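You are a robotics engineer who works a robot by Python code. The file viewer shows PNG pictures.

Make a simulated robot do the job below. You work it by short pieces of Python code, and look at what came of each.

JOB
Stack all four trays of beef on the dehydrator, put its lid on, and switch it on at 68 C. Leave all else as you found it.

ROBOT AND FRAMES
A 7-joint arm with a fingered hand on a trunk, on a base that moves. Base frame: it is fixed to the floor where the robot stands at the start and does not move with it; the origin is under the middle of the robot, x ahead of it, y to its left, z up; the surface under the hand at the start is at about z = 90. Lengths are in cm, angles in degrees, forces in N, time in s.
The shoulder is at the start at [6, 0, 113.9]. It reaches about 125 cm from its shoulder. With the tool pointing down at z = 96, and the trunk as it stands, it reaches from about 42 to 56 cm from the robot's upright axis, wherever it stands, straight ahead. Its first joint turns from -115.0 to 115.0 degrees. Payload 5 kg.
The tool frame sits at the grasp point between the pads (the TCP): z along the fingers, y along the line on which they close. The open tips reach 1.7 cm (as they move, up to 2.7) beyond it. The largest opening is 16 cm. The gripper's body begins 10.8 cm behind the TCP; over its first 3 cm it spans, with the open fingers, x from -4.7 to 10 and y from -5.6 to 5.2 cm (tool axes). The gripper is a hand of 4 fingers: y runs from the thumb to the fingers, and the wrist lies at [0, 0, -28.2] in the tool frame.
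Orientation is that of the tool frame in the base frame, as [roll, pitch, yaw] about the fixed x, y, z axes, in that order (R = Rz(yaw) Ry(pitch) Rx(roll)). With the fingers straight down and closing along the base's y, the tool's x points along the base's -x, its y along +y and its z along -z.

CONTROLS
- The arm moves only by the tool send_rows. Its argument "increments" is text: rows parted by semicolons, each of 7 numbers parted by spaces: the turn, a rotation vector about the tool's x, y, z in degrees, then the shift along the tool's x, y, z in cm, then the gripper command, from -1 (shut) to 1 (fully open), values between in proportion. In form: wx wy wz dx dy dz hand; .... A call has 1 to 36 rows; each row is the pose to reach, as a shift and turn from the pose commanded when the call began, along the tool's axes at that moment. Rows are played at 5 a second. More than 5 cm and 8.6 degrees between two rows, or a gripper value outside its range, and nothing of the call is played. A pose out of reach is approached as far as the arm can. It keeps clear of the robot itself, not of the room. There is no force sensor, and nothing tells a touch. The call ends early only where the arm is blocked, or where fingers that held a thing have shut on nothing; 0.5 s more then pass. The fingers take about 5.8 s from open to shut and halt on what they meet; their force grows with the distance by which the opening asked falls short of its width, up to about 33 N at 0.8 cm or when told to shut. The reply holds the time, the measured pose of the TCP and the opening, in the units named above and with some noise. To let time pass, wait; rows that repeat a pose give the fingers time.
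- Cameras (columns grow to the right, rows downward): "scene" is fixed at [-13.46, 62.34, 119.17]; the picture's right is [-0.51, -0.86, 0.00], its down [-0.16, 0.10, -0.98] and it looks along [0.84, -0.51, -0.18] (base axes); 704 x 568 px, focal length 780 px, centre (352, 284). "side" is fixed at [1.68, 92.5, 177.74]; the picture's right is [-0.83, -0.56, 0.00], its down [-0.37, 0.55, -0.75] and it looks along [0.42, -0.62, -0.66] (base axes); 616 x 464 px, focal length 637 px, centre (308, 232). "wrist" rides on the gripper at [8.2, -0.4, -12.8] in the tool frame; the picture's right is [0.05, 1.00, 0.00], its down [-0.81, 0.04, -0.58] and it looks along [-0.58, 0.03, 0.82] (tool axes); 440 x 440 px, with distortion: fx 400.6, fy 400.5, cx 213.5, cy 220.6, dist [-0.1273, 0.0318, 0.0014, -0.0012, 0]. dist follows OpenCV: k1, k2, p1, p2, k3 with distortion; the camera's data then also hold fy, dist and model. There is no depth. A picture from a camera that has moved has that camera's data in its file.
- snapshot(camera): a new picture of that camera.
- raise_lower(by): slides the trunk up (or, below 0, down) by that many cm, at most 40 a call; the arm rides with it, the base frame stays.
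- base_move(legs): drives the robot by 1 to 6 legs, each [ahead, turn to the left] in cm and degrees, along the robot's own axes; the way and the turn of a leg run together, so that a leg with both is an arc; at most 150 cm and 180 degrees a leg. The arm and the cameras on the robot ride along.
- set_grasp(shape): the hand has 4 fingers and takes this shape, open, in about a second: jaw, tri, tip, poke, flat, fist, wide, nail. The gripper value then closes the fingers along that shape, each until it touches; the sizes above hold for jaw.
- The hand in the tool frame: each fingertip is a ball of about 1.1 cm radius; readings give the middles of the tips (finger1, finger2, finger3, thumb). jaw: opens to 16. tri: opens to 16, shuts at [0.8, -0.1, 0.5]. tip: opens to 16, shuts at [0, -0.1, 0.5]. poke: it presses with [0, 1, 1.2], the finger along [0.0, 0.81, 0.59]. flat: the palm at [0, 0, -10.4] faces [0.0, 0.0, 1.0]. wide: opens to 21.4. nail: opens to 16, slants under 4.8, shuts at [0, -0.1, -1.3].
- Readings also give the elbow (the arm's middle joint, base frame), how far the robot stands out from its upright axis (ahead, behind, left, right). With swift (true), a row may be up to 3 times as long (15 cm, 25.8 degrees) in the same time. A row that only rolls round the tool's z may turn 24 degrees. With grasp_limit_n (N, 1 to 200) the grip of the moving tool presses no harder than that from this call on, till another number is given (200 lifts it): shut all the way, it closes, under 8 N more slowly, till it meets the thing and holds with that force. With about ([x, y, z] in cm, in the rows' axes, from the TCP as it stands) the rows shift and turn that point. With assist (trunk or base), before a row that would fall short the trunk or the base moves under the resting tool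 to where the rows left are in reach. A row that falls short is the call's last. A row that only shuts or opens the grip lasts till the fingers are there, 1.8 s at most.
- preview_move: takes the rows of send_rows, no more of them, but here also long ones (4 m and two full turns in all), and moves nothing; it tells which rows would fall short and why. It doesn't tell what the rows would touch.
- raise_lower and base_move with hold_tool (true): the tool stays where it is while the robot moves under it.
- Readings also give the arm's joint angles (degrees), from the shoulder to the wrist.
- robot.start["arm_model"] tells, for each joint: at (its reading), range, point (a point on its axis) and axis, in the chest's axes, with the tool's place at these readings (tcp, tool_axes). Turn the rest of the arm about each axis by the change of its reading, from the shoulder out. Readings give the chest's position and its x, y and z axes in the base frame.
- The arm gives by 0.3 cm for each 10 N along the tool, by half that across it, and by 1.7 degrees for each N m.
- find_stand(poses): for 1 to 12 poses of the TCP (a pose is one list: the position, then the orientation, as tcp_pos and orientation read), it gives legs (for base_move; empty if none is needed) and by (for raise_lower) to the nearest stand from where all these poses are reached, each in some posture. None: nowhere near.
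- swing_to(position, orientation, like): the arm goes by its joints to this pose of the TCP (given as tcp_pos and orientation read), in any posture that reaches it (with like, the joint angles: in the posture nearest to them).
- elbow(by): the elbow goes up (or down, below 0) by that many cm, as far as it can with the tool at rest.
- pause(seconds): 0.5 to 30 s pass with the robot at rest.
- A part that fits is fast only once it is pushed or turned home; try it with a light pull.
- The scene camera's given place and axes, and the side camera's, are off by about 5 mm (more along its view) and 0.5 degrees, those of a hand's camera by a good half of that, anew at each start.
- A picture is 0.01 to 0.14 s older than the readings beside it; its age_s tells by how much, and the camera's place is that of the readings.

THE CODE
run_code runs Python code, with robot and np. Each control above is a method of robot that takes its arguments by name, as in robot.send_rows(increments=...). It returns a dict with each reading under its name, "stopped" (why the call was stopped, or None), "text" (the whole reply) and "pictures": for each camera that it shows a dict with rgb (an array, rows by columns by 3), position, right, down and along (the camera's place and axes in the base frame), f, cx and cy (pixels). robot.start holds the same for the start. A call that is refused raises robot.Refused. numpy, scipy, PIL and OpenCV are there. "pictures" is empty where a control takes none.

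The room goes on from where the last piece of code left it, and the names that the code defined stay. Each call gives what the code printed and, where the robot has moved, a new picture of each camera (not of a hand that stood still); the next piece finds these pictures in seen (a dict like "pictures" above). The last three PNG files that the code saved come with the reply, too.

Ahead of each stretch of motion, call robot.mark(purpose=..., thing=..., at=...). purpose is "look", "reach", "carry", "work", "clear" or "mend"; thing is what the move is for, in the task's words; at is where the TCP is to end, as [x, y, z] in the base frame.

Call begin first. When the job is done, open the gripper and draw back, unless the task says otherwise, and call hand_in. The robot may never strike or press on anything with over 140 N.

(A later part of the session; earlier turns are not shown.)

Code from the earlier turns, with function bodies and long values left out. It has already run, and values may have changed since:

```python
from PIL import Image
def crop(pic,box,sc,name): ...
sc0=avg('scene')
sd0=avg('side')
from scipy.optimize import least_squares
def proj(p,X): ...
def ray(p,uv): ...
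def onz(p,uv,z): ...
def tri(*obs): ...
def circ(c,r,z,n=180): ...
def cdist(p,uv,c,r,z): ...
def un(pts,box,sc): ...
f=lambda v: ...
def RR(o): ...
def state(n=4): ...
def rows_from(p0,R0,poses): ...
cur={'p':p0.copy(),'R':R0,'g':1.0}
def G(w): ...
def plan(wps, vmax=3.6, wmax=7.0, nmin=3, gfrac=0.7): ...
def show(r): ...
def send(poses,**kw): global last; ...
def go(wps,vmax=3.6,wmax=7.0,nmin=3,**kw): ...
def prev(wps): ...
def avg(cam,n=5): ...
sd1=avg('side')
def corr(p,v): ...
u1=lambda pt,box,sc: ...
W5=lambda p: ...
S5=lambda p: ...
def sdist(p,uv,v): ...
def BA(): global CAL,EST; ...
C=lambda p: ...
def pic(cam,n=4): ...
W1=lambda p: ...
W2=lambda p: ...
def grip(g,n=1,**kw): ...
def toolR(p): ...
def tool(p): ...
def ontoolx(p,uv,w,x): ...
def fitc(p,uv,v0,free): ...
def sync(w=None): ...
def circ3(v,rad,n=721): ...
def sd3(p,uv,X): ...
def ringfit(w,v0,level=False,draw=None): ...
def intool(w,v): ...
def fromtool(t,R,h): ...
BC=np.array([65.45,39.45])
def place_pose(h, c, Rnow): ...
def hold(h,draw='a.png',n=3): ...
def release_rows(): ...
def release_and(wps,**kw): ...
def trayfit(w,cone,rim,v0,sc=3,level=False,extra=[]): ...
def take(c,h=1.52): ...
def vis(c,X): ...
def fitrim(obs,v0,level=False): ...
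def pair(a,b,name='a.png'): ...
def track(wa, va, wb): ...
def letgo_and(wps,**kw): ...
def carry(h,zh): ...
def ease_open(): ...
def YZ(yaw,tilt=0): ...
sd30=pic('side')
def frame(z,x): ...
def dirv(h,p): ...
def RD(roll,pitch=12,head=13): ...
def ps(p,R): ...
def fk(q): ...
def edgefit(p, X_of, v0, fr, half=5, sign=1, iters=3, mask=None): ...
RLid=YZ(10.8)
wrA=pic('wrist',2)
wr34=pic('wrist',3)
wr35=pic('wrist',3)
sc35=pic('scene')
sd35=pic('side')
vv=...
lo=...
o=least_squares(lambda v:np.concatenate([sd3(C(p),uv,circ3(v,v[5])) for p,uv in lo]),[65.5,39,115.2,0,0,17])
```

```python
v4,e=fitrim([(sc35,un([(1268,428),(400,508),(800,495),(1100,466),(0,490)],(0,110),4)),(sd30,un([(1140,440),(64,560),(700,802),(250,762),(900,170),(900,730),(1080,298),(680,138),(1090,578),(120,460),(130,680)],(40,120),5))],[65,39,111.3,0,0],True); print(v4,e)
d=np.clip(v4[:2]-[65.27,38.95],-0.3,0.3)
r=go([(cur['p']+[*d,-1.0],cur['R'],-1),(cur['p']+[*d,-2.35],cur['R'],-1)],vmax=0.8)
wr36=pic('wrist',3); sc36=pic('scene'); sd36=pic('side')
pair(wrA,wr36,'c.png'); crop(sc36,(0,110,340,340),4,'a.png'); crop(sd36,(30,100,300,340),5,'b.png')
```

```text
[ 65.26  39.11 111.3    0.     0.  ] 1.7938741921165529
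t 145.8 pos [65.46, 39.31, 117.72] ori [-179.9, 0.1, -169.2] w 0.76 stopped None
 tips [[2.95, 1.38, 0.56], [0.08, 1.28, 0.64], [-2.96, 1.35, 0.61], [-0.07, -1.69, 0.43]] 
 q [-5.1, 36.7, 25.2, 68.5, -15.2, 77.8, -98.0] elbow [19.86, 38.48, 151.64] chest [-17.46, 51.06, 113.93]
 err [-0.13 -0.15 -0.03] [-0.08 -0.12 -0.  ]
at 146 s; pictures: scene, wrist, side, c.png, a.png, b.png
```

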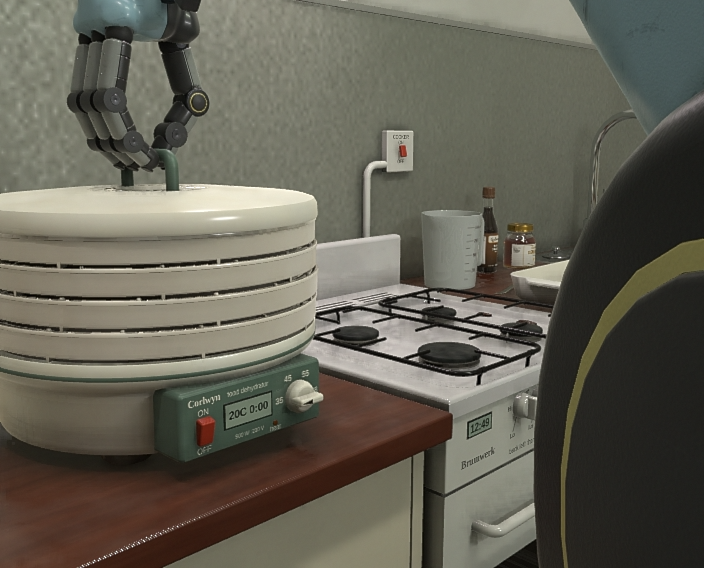

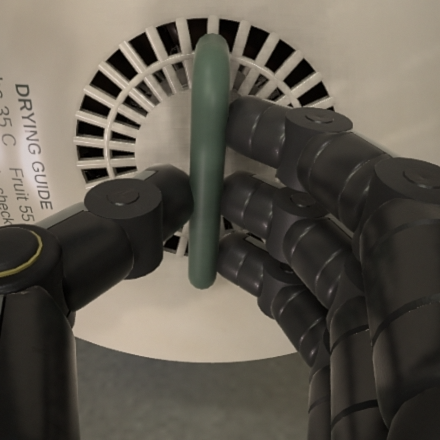

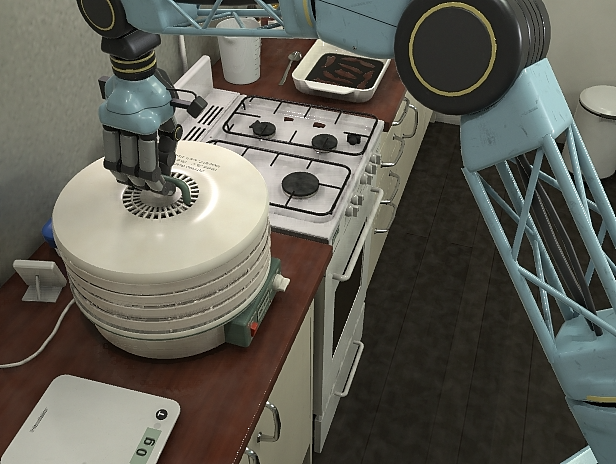

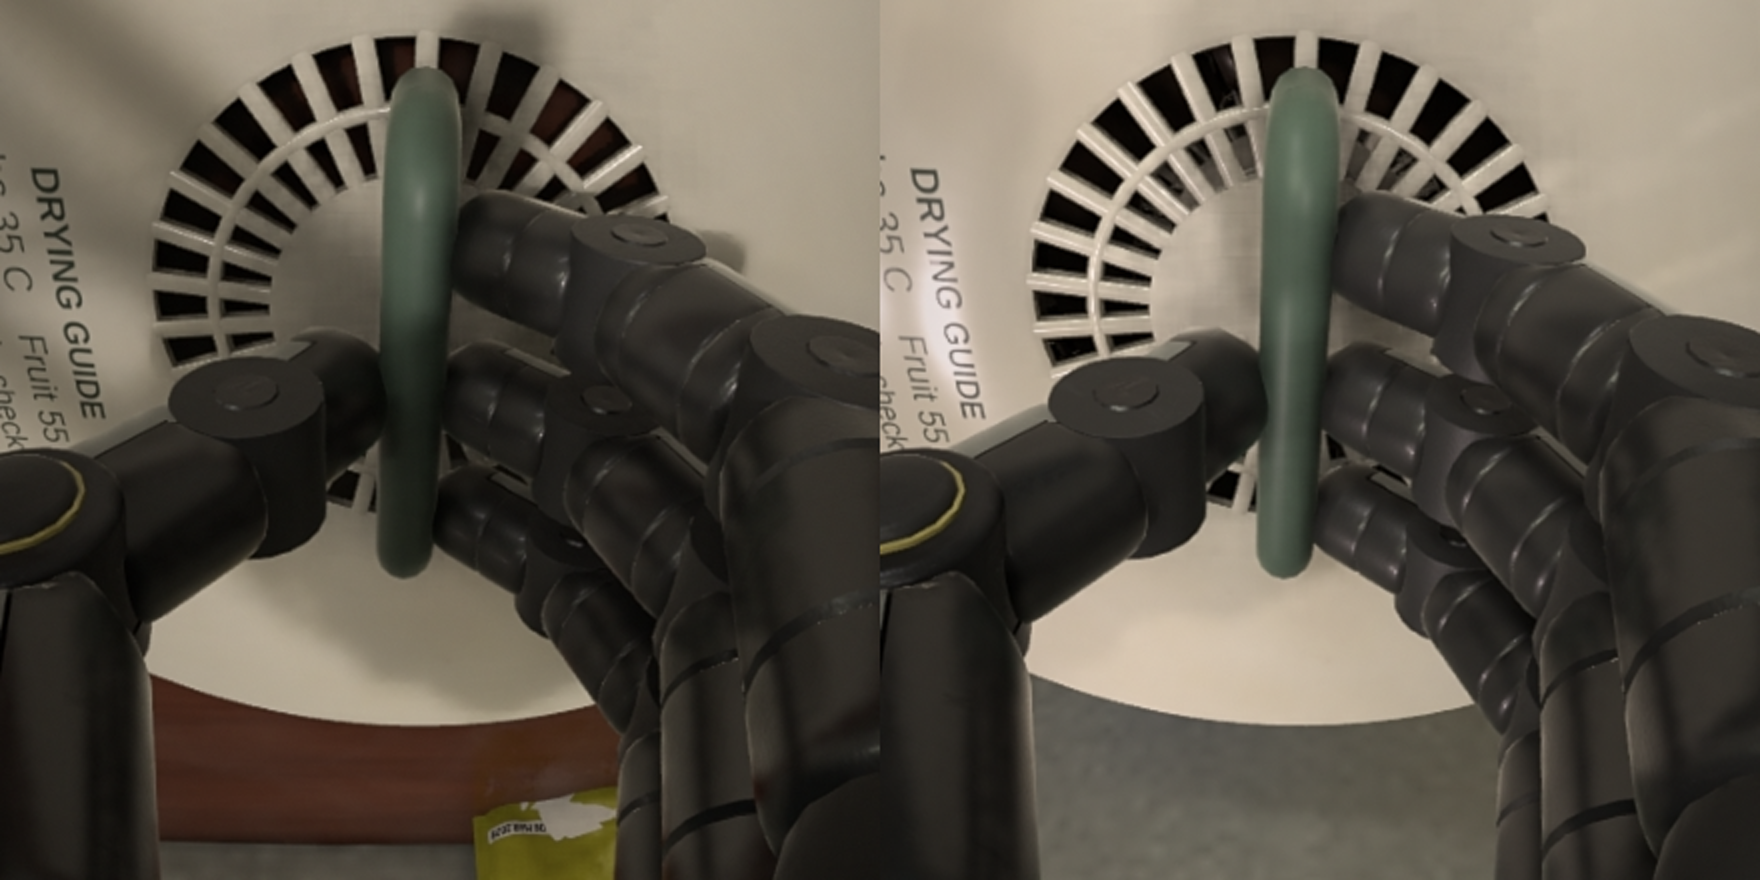

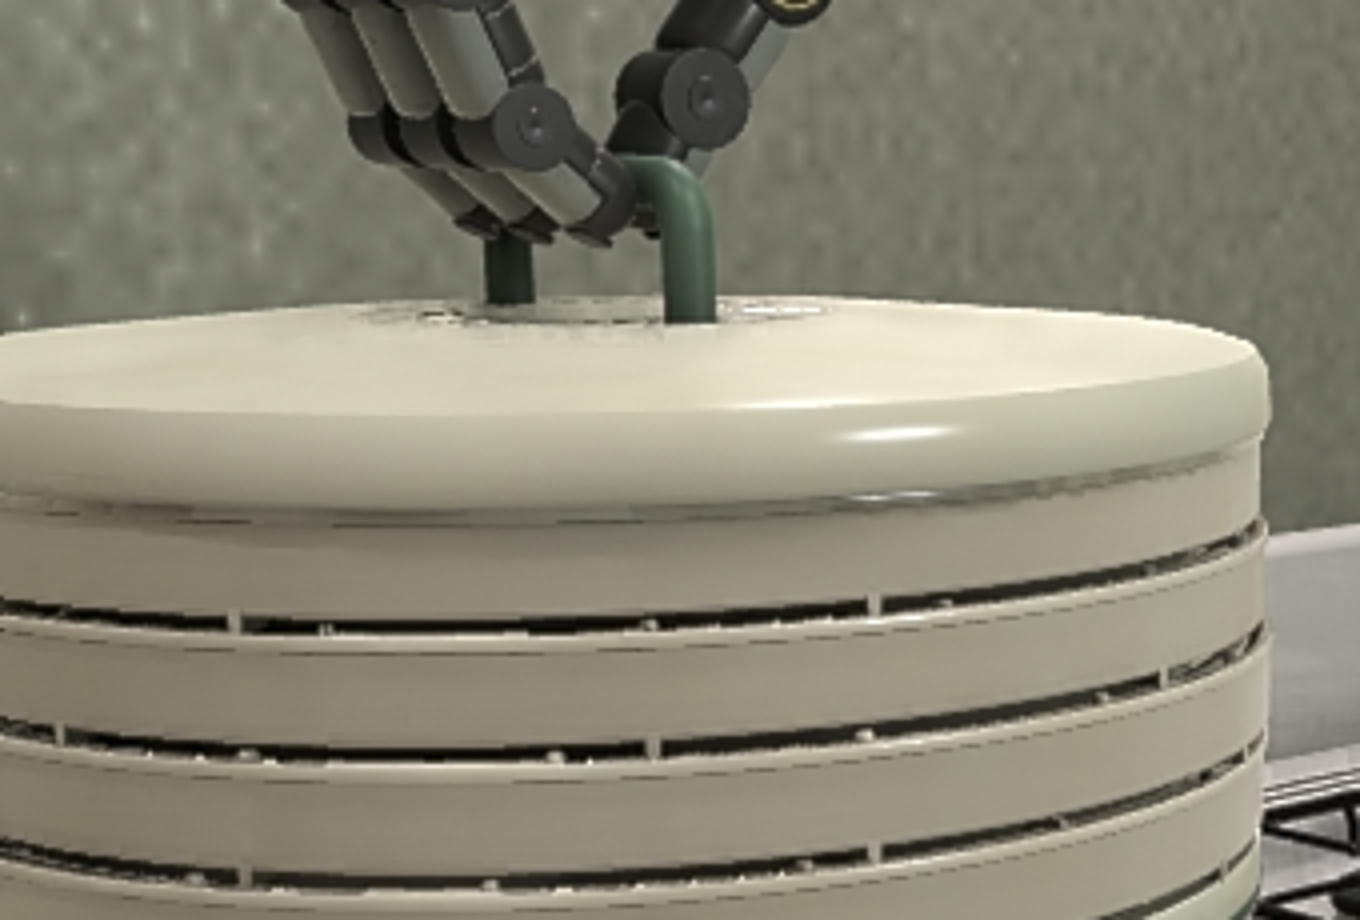

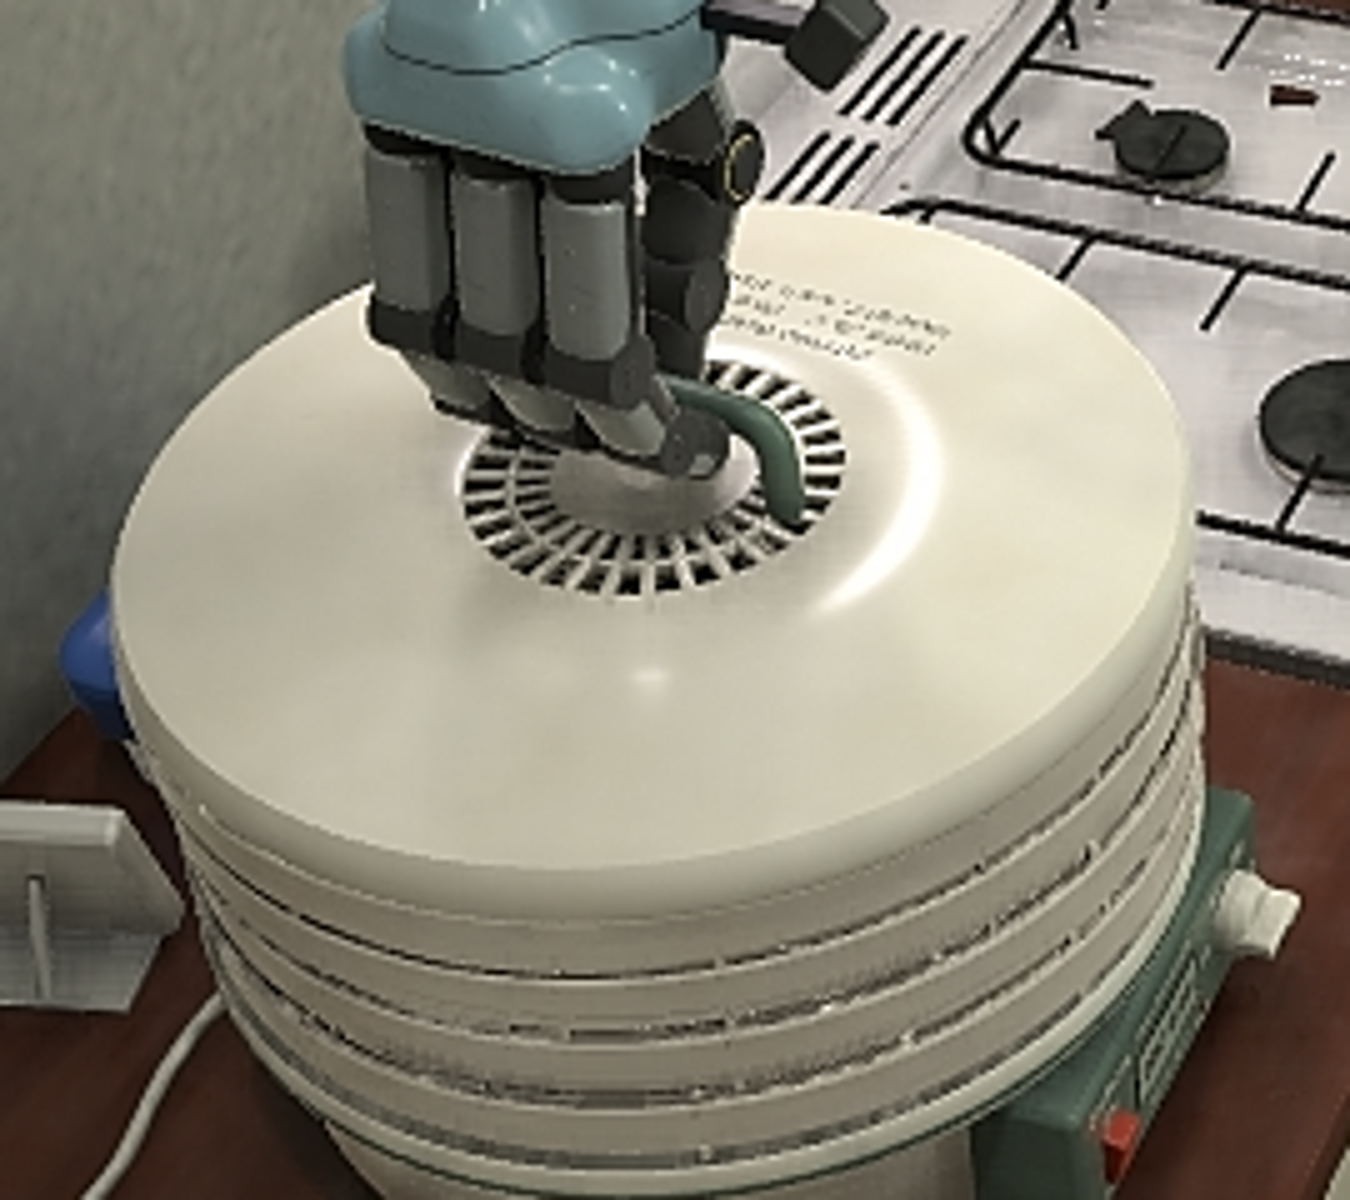

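```python
print('thumb k1',ontoolx(sc36,u1((705,97),(0,110),4),wr36,1.35),'k2',ontoolx(sc36,[199,102],wr36,1.7))
print('finger k1',ontoolx(sc36,u1((533,125),(0,110),4),wr36,4.25),'k2',ontoolx(sc36,[117,101],wr36,4.3))
N=dirv(13,0); Lf=np.array([-N[1],N[0],0]); O=np.r_[BC,0]
def loc(X): X=np.array(X)-O; return np.array([-(X@N),X@Lf,X[2]])
SC=lambda p:(C(sc0),u1(p,(140,330),6)); SD=lambda p:(C(sd1),u1(p,(55,140),5))
for n,a_,b_ in(('panel BL',(275,790),(968,1035)),('panel TL',(245,410),(953,915)),('panel TR',(1068,178),(1127,600)),('knobL',(968,425),(1148,745)),('knobR',(1097,385),(1174,697)),('rock',(412,558),(1007,935))):
    X,e=tri(SC(a_),SD(b_)); print(n,X,loc(X),e)
E=onz(C(sd0),[[331.5,246],[236,462],[283,355]],90); print([loc(x) for x in E])
K=np.array([47.77,29.85,95.1]); q=cur['p'].copy()
WP=[(q+[0,0,5],cur['R'],G(4)),([50,34,123],RD(165,62),G(3.5)),([39.5,28.5,109],RD(125,30),G(3)),(K-8*dirv(13,10),RD(92,10),G(2.5))]
prev(WP+[(K,RD(90,10),0),(K,RD(180,10),0),(K,RD(270,10),0)])
```

```text
thumb k1 [ 1.35 -2.84 -1.63] k2 [ 1.7  -5.43 -4.83]
finger k1 [ 4.25  3.33 -0.98] k2 [ 4.3   4.73 -4.56]
panel BL [46.59 42.63 92.35] [17.66  7.34 92.35] [array([-0.7,  0.5]), array([ 0.2, -0.3])]
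panel TL [46.99 42.55 97.92] [17.29  7.17 97.92] [array([ 1.3, -0.9]), array([-0.5,  0.7])]
panel TR [50.74 27.6  98.05] [17.   -8.23 98.05] [array([ 0.2, -0.1]), array([-0.1,  0.1])]
knobL [47.47 31.08 95.5 ] [19.4  -4.11 95.5 ] [array([ 0.7, -0.5]), array([-0.3,  0.3])]
knobR [48.06 28.57 95.5 ] [19.39 -6.69 95.5 ] [array([ 0.1, -0. ]), array([-0.,  0.])]
rock [46.39 40.53 95.47] [18.32  5.34 95.47] [array([-0.1,  0.1]), array([ 0., -0.])]
[array([ 21.77, -23.08,  90.  ]), array([23.96, 25.64, 90.  ]), array([22.99,  5.32, 90.  ])]
every row is in reach
fingertips at the last pose, as now bent (base frame): [[47.8, 32.9, 96.3], [48.4, 29.9, 96.3], [49.1, 27.0, 96.3], [47.7, 29.8, 93.4]]
at 146 s; pictures: scene, wrist, side
```

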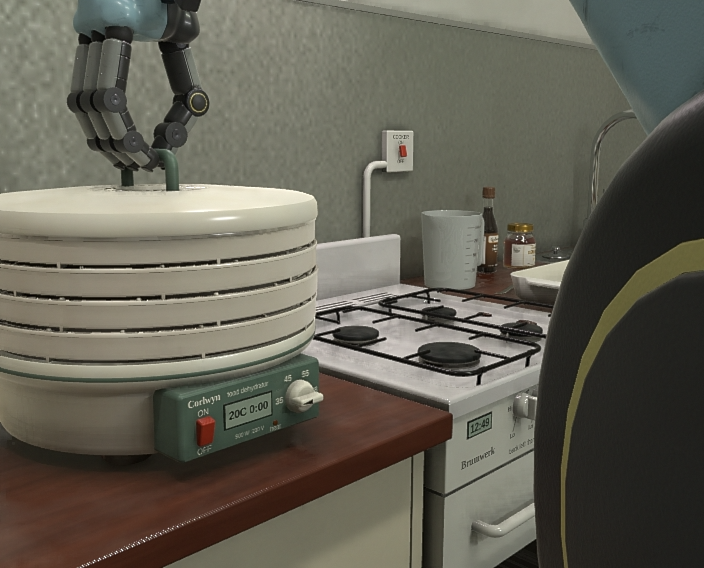

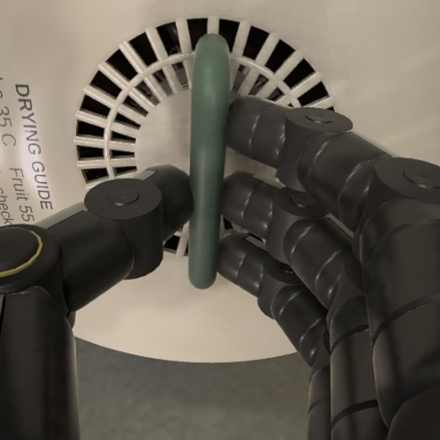

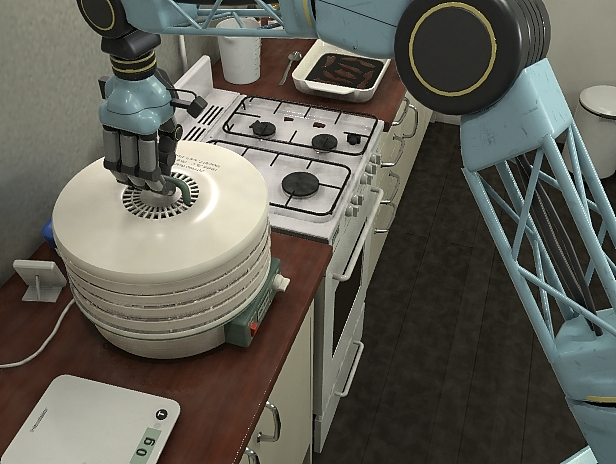

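```python
p,R=cur['p'].copy(),cur['R']
robot.mark(purpose='clear',thing='lid',at=list(p+[0,0,5]))
r=send([(p+[0,0,-0.2],R,-1),(p+[0,0,-0.2],R,G(1.3)),(p+[0,0,-0.2],R,G(2.0)),(p+[0,0,-0.1],R,G(2.7)),(p,R,G(3.3))])
assert r['grip_width']>2.5
PD=np.array([38.5,28.5,102.5])
robot.mark(purpose='reach',thing='temperature dial',at=list(K))
r=go([(p+[-0.3,0,4.8],R,G(3.3)),([50,34,123],RD(205,72),G(3.3)),([39.5,29.5,114],RD(245,50),G(3.3)),(PD,RD(270,35),G(3.3))],vmax=3.6,wmax=7.5)
r=robot.set_grasp(shape='poke'); last=r; show(r)
wr37=pic('wrist',4); sc37=pic('scene'); sd37=pic('side')
crop(wr37,(0,0,440,440),3,'a.png'); crop(sc37,(250,60,704,480),3,'b.png')
```

```text
t 148.3 pos [65.5, 39.34, 117.7] ori [-179.9, 0.0, -169.1] w 3.11 stopped None
 tips [[2.98, 2.58, 0.68], [-0.1, 2.73, 0.69], [-2.99, 2.67, 0.7], [-0.02, -2.91, 0.37]] 
 q [-5.2, 36.8, 25.2, 68.4, -15.2, 77.9, -97.9] elbow [19.17, 38.2, 151.77] chest [-17.47, 51.07, 113.93]
 err [-0.09 -0.12 -0.05] [-0.1  -0.02  0.1 ]
t 153.2 pos [38.41, 28.59, 102.62] ori [125.1, 0.3, 103.1] w 3.13 stopped None
 tips [[2.98, 2.58, 0.68], [-0.1, 2.73, 0.69], [-3.0, 2.73, 0.61], [-0.02, -2.91, 0.37]] 
 q [28.4, 16.5, 13.6, 144.3, 110.9, 42.2, -159.6] elbow [-1.12, 34.28, 160.63] chest [-17.48, 51.07, 113.93]
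 err [-0.09  0.09  0.12] [-0.31  0.03  0.1 ]
t 154.8 pos [38.39, 28.57, 102.62] ori [125.1, 0.3, 103.0] w 0.0 stopped None
 tips [[3.03, 1.19, -3.52], [0.02, 1.76, -3.5], [-3.0, 1.22, -3.81], [-0.07, 0.28, 0.09]] 
 q [28.5, 16.4, 13.6, 144.3, 110.9, 42.2, -159.6] elbow [-1.12, 34.28, 160.63] chest [-17.49, 51.06, 113.93]
at 155 s; pictures: scene, wrist, side, a.png, b.png
```

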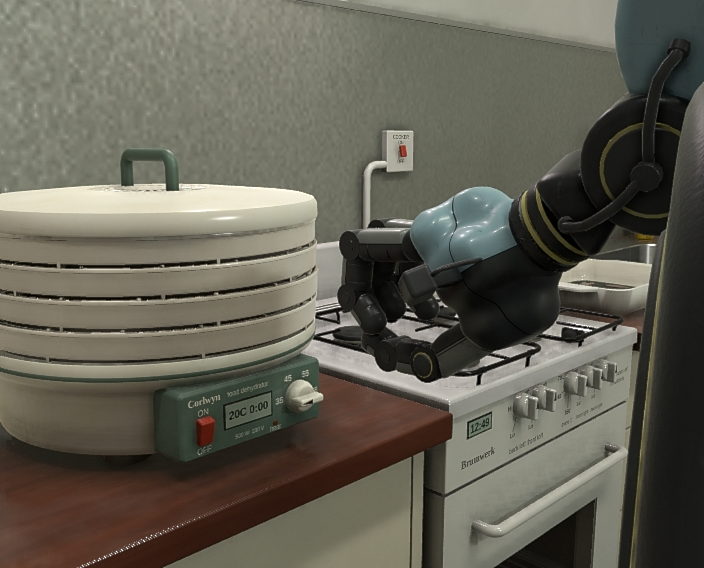

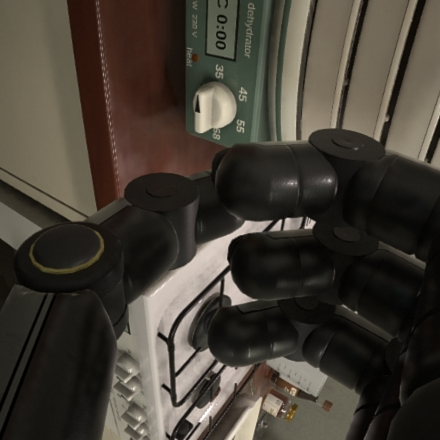

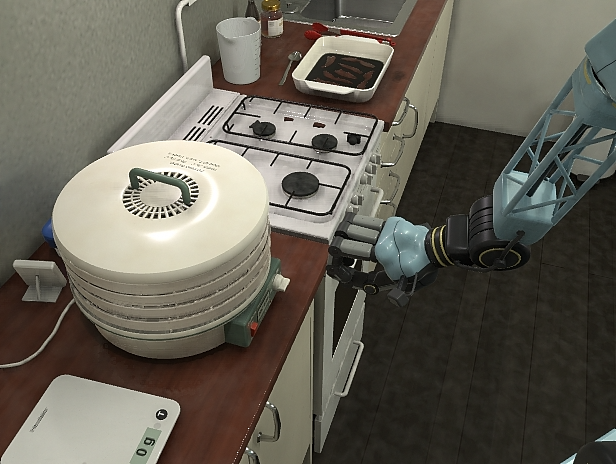

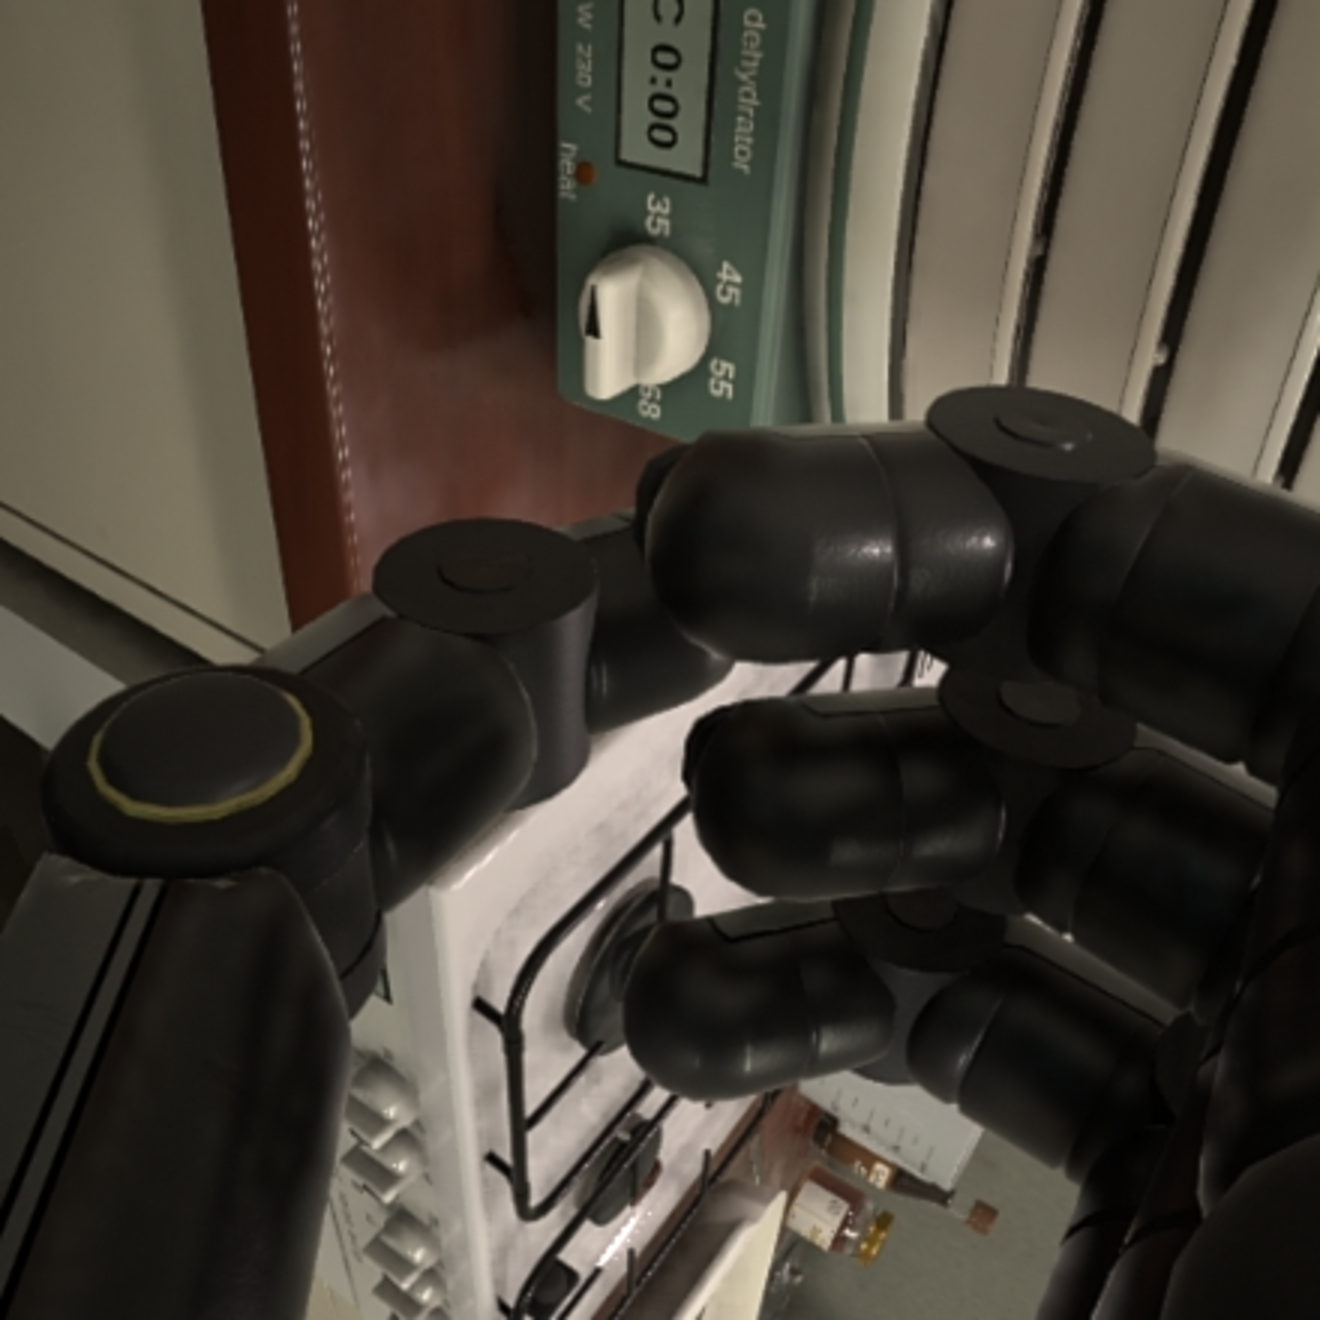

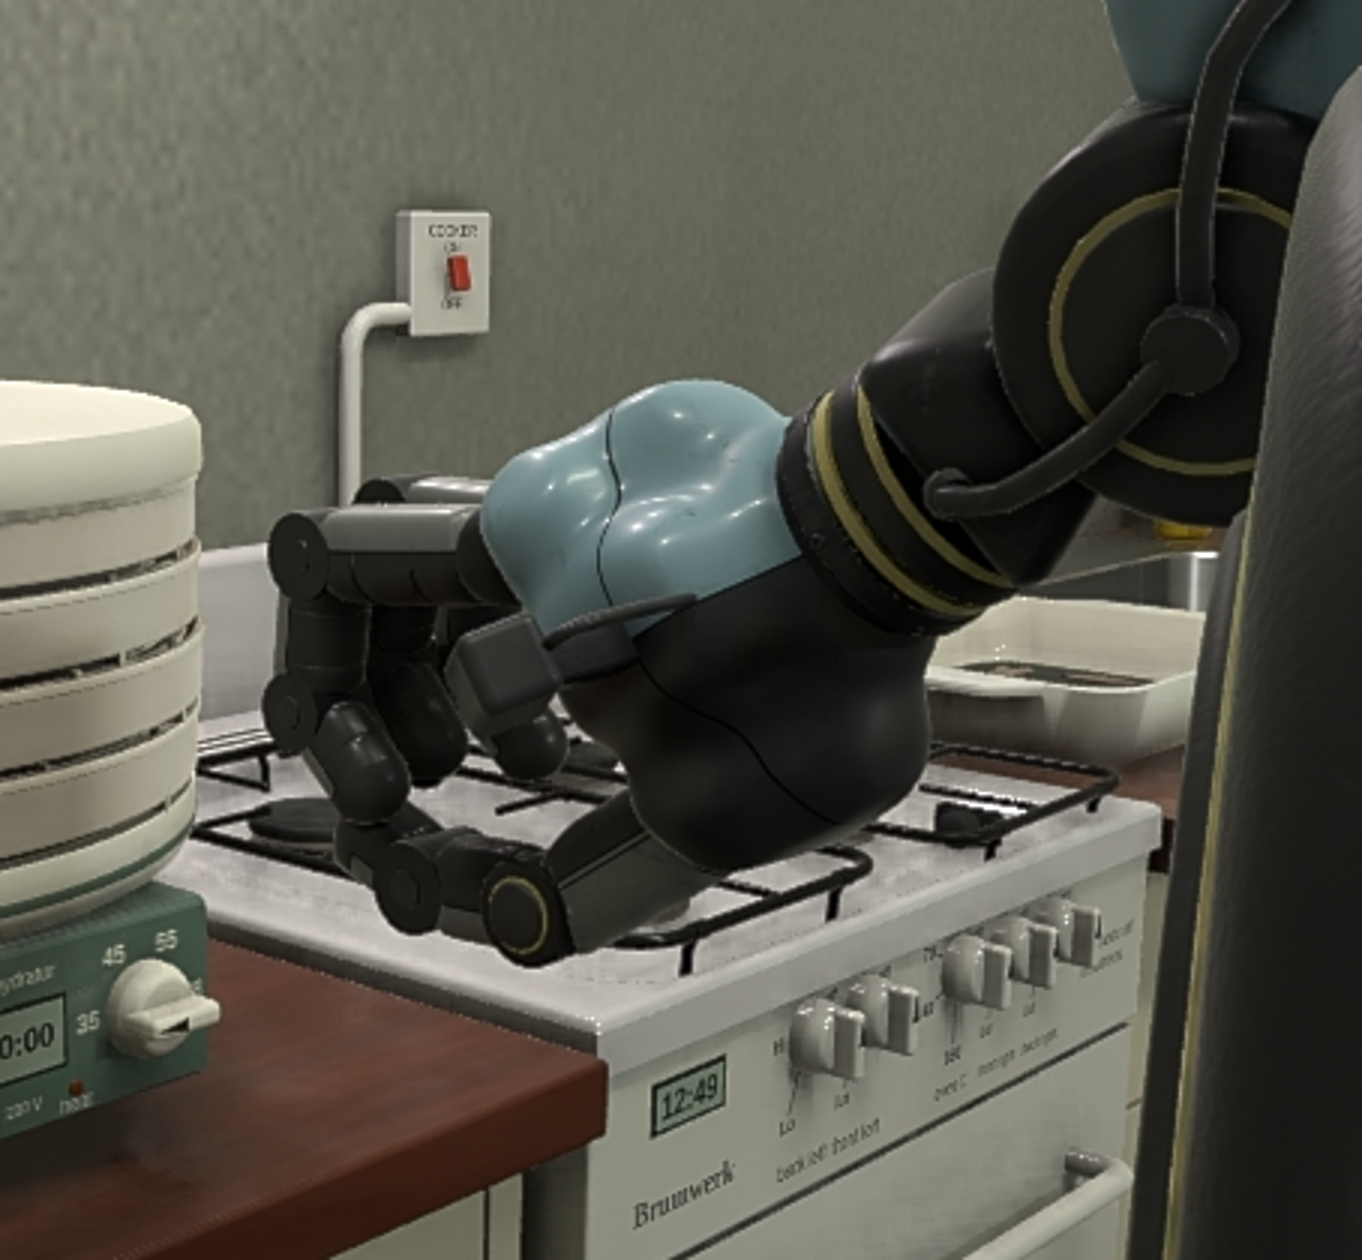

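```python
crop(wr37,(170,40,270,160),11,'a.png'); crop(sc37,(265,360,335,440),16,'b.png'); crop(sd37,(255,255,305,310),20,'c.png')
t37,R37=tool(wr37); print(t37)
B3=lambda p:u1(p,(250,60),3)
print('thumb k1',ontoolx(sc37,B3((400,888)),wr37,1.35),'k2',ontoolx(sc37,B3((517,915)),wr37,1.7))
print('finger k1',ontoolx(sc37,B3((288,712)),wr37,4.25),'k2',ontoolx(sc37,B3((293,555)),wr37,4.3))
print((proj(C(sc37),t37+R37.apply(last['fingertips']))-[250,60]+.5)*3)
```

```text
[ 38.12  28.55 102.46]
thumb k1 [ 1.35 -1.02 -1.1 ] k2 [ 1.7  -3.29 -4.84]
finger k1 [ 4.25  3.79 -2.94] k2 [ 4.3   6.99 -5.48]
[[376.32 786.01]
 [446.59 748.22]
 [537.11 743.9 ]
 [390.92 852.25]]
at 155 s; pictures: a.png, b.png, c.png
```

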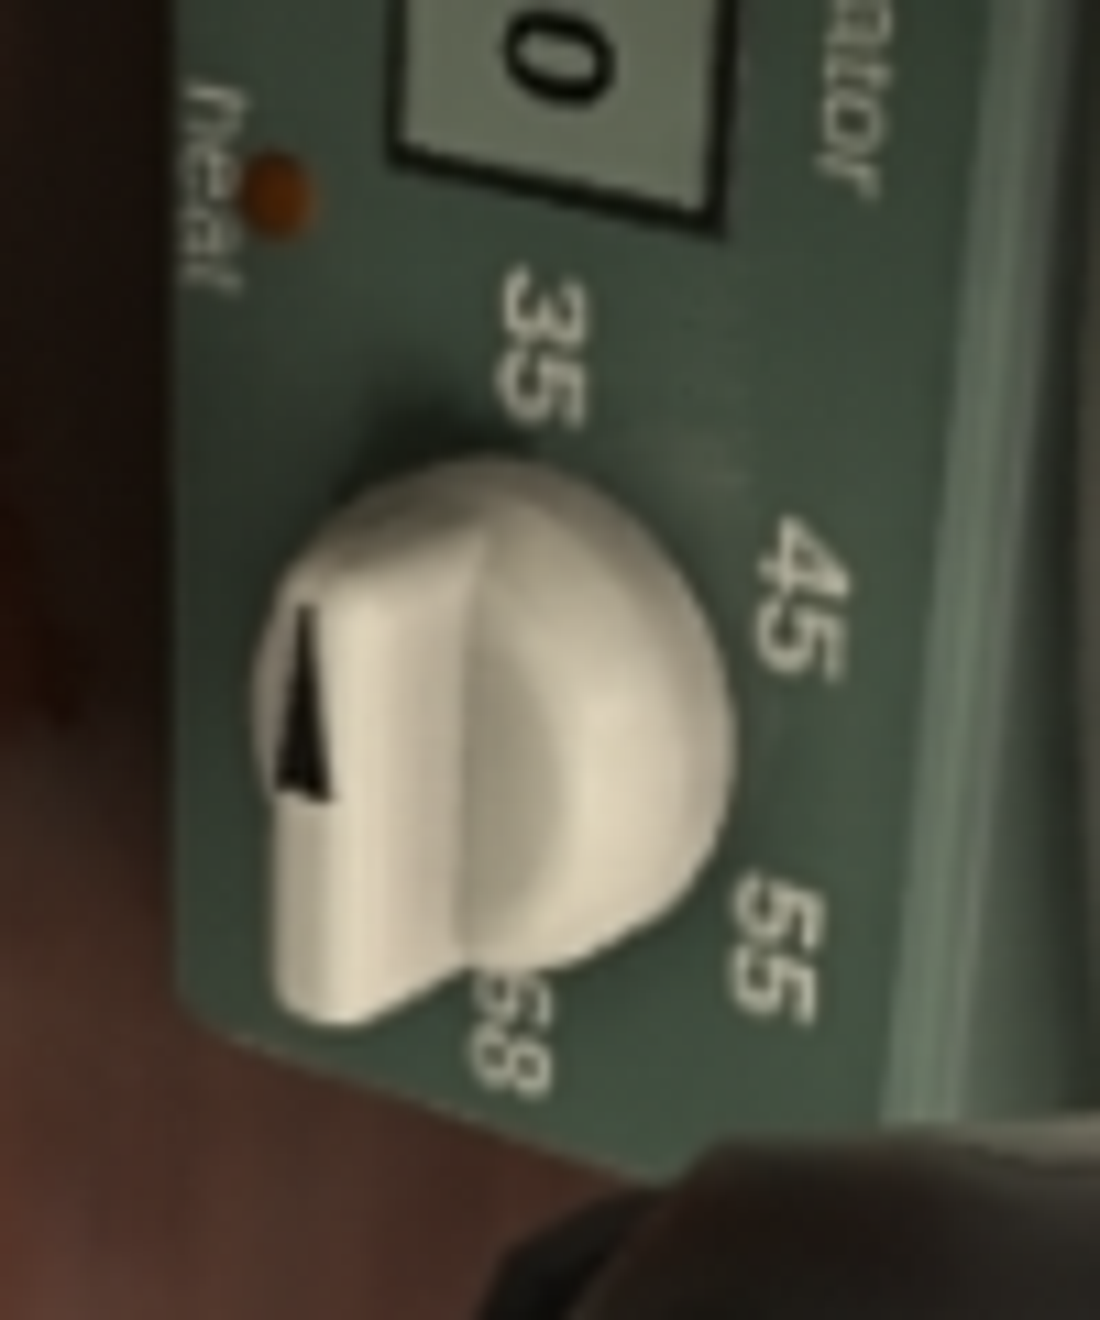

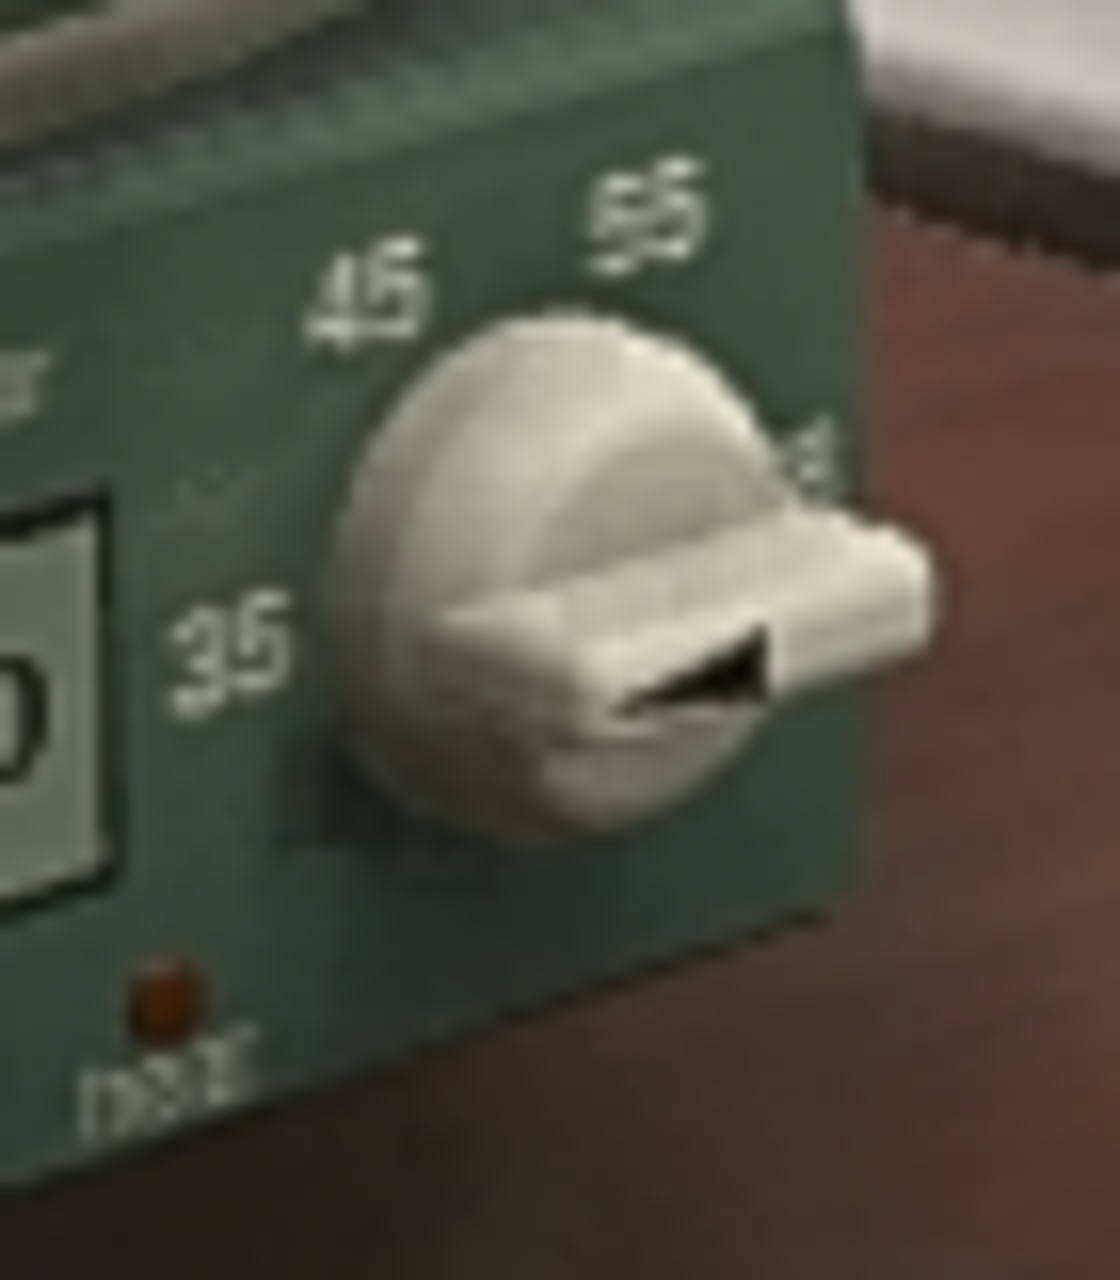

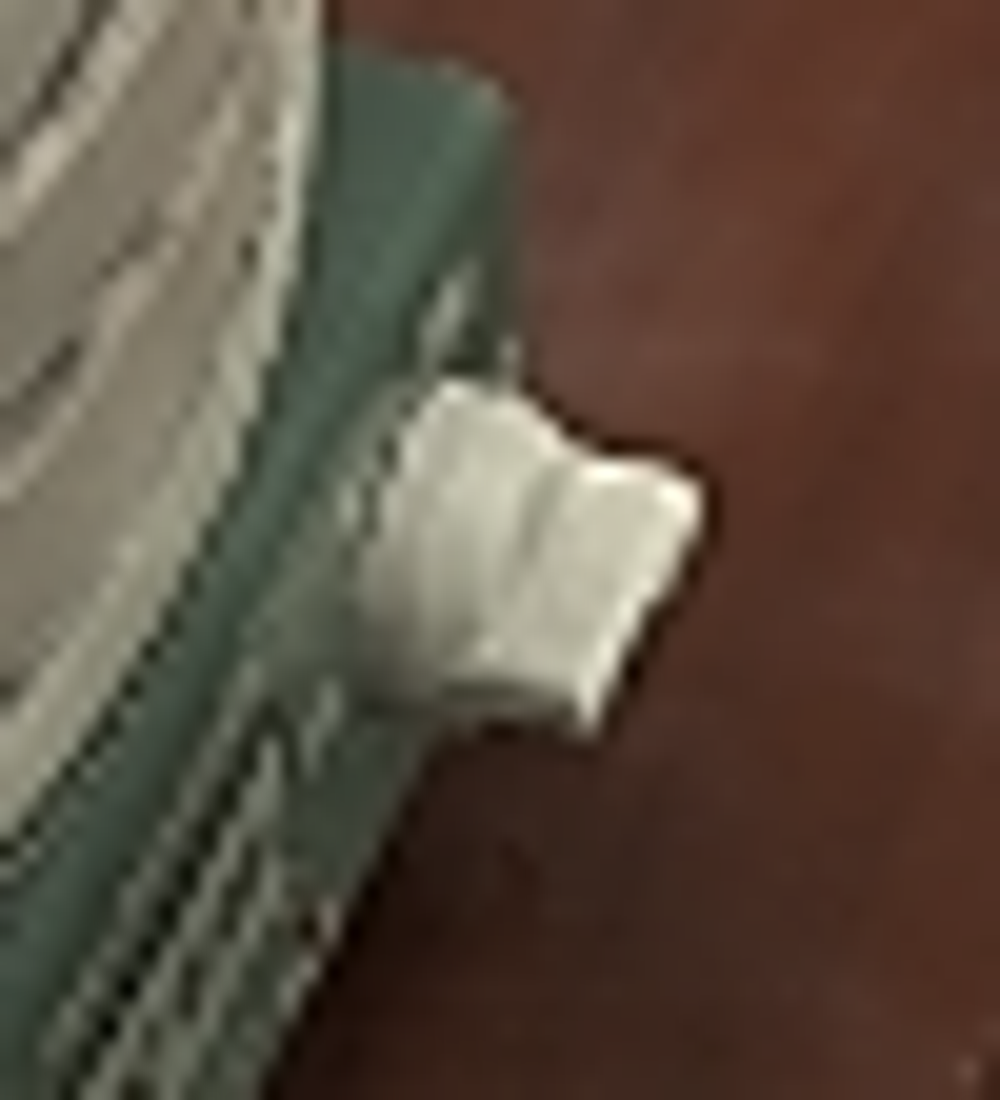

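```python
def recentre(w,t):
    w=dict(w); w['position']=w['position']+np.array(t)-tool(w)[0]; return w
w37=recentre(wr37,[38.35,28.57,102.58])
Wk=lambda p:(C(w37),u1(p,(170,40),11)); Sk=lambda p:(C(sc37),u1(p,(265,360),16)); Dk=lambda p:(C(sd37),u1(p,(255,255),20))
def tri2(*obs):
    X=tri(*obs)[0]; o=least_squares(lambda x:np.concatenate([proj(p,x)[0]-uv for p,uv in obs]),X); return o.x,o.fun
F={'ptr tip':[Wk((310,600)),Sk((612,716))],'ptr base':[Wk((302,796)),Sk((769,661))],'35':[Wk((542,347)),Sk((228,655)),Dk((318,728))],'45':[Wk((802,600)),Sk((368,296)),Dk((352,505))],'55':[Wk((776,947)),Sk((647,218)),Dk((448,312))],
'lamp':[Wk((278,197)),Sk((167,1000)),Dk((320,915))],'dispTR':[Wk((722,238)),Sk((110,490))],'dispBR':[Wk((387,160)),Sk((120,882))],'barL':[Wk((345,590)),Sk((590,665)),Dk((588,700))],'barR':[Wk((335,1020)),Sk((922,560)),Dk((700,490))],
'root':[Wk((462,770)),Sk((650,555)),Dk((525,565))]}
FX={}
for n,ob in F.items():
    X,e=tri2(*ob); FX[n]=X; print(n,X,loc(X),e)
def onplane(p,uv,out):
    d=ray(p,uv)[0]; s_=(-out-(p['position']-O)@N)/(d@N); return loc(p['position']+d*s_)
for n,uv in(('35',(542,347)),('45',(802,600)),('55',(776,947)),('68',(513,1030))): print(n,onplane(*Wk(uv),17.3))
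for out in(19.4,19.6): print([onplane(*Wk(uv),out) for uv in((310,600),(275,790),(330,802))],[onplane(*Sk(uv),out) for uv in((612,716),(767,625),(772,698),(932,570),(928,640))])
print('base top',onplane(*Wk((735,740)),17.3),'base face top',onplane(*Wk((572,790)),18.6))
```

```text
ptr tip [47.17 31.03 95.08] [19.71 -4.09 95.08] [ 0.83 -0.33  0.95  0.91]
ptr base [47.29 29.93 95.17] [19.84 -5.19 95.17] [ 0.91 -0.39  1.09  0.97]
35 [49.26 32.49 95.02] [17.34 -3.14 95.02] [1.34 0.08 0.56 1.42 0.55 0.62]
45 [49.57 31.42 96.9 ] [17.28 -4.26 96.9 ] [ 1.34  0.    0.47  1.74  0.66 -0.08]
55 [50.16 29.27 96.9 ] [17.19 -6.48 96.9 ] [1.41 0.31 0.46 1.5  0.33 0.95]
lamp [48.99 33.02 93.13] [17.48 -2.56 93.13] [1.2  0.02 0.74 1.03 0.28 1.  ]
dispTR [48.91 33.35 96.27] [17.49 -2.22 96.27] [ 1.13 -0.23  0.99  1.39]
dispBR [48.79 33.38 93.99] [17.6  -2.16 93.99] [ 0.92 -0.29  0.92  1.03]
barL [47.29 31.11 95.28] [19.57 -4.04 95.28] [ 1.65 -0.02  0.88  1.74  0.72  0.8 ]
barR [47.94 28.56 95.29] [19.51 -6.67 95.29] [ 1.67 -0.03  1.04  1.6   0.45  1.04]
root [48.69 30.05 95.36] [18.45 -5.39 95.36] [1.36 0.1  0.33 1.55 0.92 0.35]
35 [17.3  -3.17 94.88]
45 [17.3  -4.27 96.81]
55 [17.3  -6.44 96.85]
68 [17.3  -7.54 94.97]
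[array([19.4 , -4.25, 94.78]), array([19.4 , -5.45, 94.57]), array([19.4 , -5.42, 94.98])] [array([19.4 , -4.24, 95.05]), array([19.4 , -5.43, 95.32]), array([19.4 , -5.46, 94.86]), array([19.4 , -6.72, 95.35]), array([19.4 , -6.68, 94.92])]
[array([19.6 , -4.17, 94.93]), array([19.6 , -5.36, 94.72]), array([19.6 , -5.33, 95.12])] [array([19.6 , -4.07, 95.14]), array([19.6 , -5.25, 95.41]), array([19.6 , -5.29, 94.96]), array([19.6 , -6.54, 95.44]), array([19.6 , -6.51, 95.02])]
base top [17.3  -5.22 96.44] base face top [18.6  -5.27 96.14]
at 155 s; pictures: none, as the robot has not moved
```

```python
RP=RD(270,34); TH=np.array([-0.03,0.28,0.09]); ADJ=np.array([0.12,-0.08,-0.1])
def W(out,left,z): return O-out*N+left*Lf+[0,0,z]
def ball(out,left,z,R=RP): return W(out,left,z)-R.apply(TH)+ADJ
def arc(th,out=19.55,rad=1.92): a=np.radians(th); return ball(out,-5.37+rad*np.cos(a),95.03+rad*np.sin(a))
cur['g']=1.0
prev([(arc(-64,22.5),RP,1),(arc(-64),RP,1),(arc(0),RP,1),(arc(90),RP,1),(arc(135),RP,1),(ball(21,5.9,95.3),RP,1),(ball(18.9,5.9,95.3),RP,1)])
robot.mark(purpose='reach',thing='temperature dial',at=list(arc(-64)))
r=go([(arc(-64,23)+[0,0,0.8],RP,1),(arc(-64,21),RP,1),(arc(-64),RP,1)],vmax=1.8)
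wr38=pic('wrist',3); sc38=pic('scene'); sd38=pic('side')
def knobviews(w,sc,sd):
    Image.fromarray(w['rgb']).crop((80,40,330,320)).rotate(90,expand=True).resize((1120,1000),Image.BICUBIC).save('a.png')
    crop(sc,(180,320,380,470),7,'b.png'); crop(sd,(235,230,345,340),10,'c.png')
knobviews(wr38,sc38,sd38)
def thumbloc(r): return loc(np.array(r['tcp_pos'])+RR(r['orientation']).apply(r['fingertips'][3]))
print(thumbloc(r))
```

```text
would fall short: row 6 (row 6: joint 4, 7 at its end (1 is at the shoulder); short by 0.8 cm and 0.0 degrees; another posture of the arm reaches the last pose; with assist the robot looks for a place from which the rows are in reach)
fingertips at the last pose, as now bent (base frame): [[42.6, 43.2, 98.0], [43.6, 40.3, 98.5], [43.7, 37.3, 98.2], [45.7, 40.8, 95.2]]
t 157.4 pos [47.13, 30.42, 92.99] ori [124.3, 0.0, 103.0] w 0.0 stopped None
 tips [[3.03, 1.43, -3.83], [-0.05, 1.34, -3.9], [-2.92, 1.46, -3.99], [0.1, -0.08, 0.38]] 
 q [5.5, 33.1, -0.9, 136.8, 128.6, 49.3, -170.0] elbow [14.31, 32.09, 153.41] chest [-17.41, 50.98, 113.94]
 err [-0.18 -0.12 -0.03] [-0.07  0.29  0.  ]
[19.61 -4.58 92.71]
at 157 s; pictures: scene, wrist, side, a.png, b.png, c.png
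```

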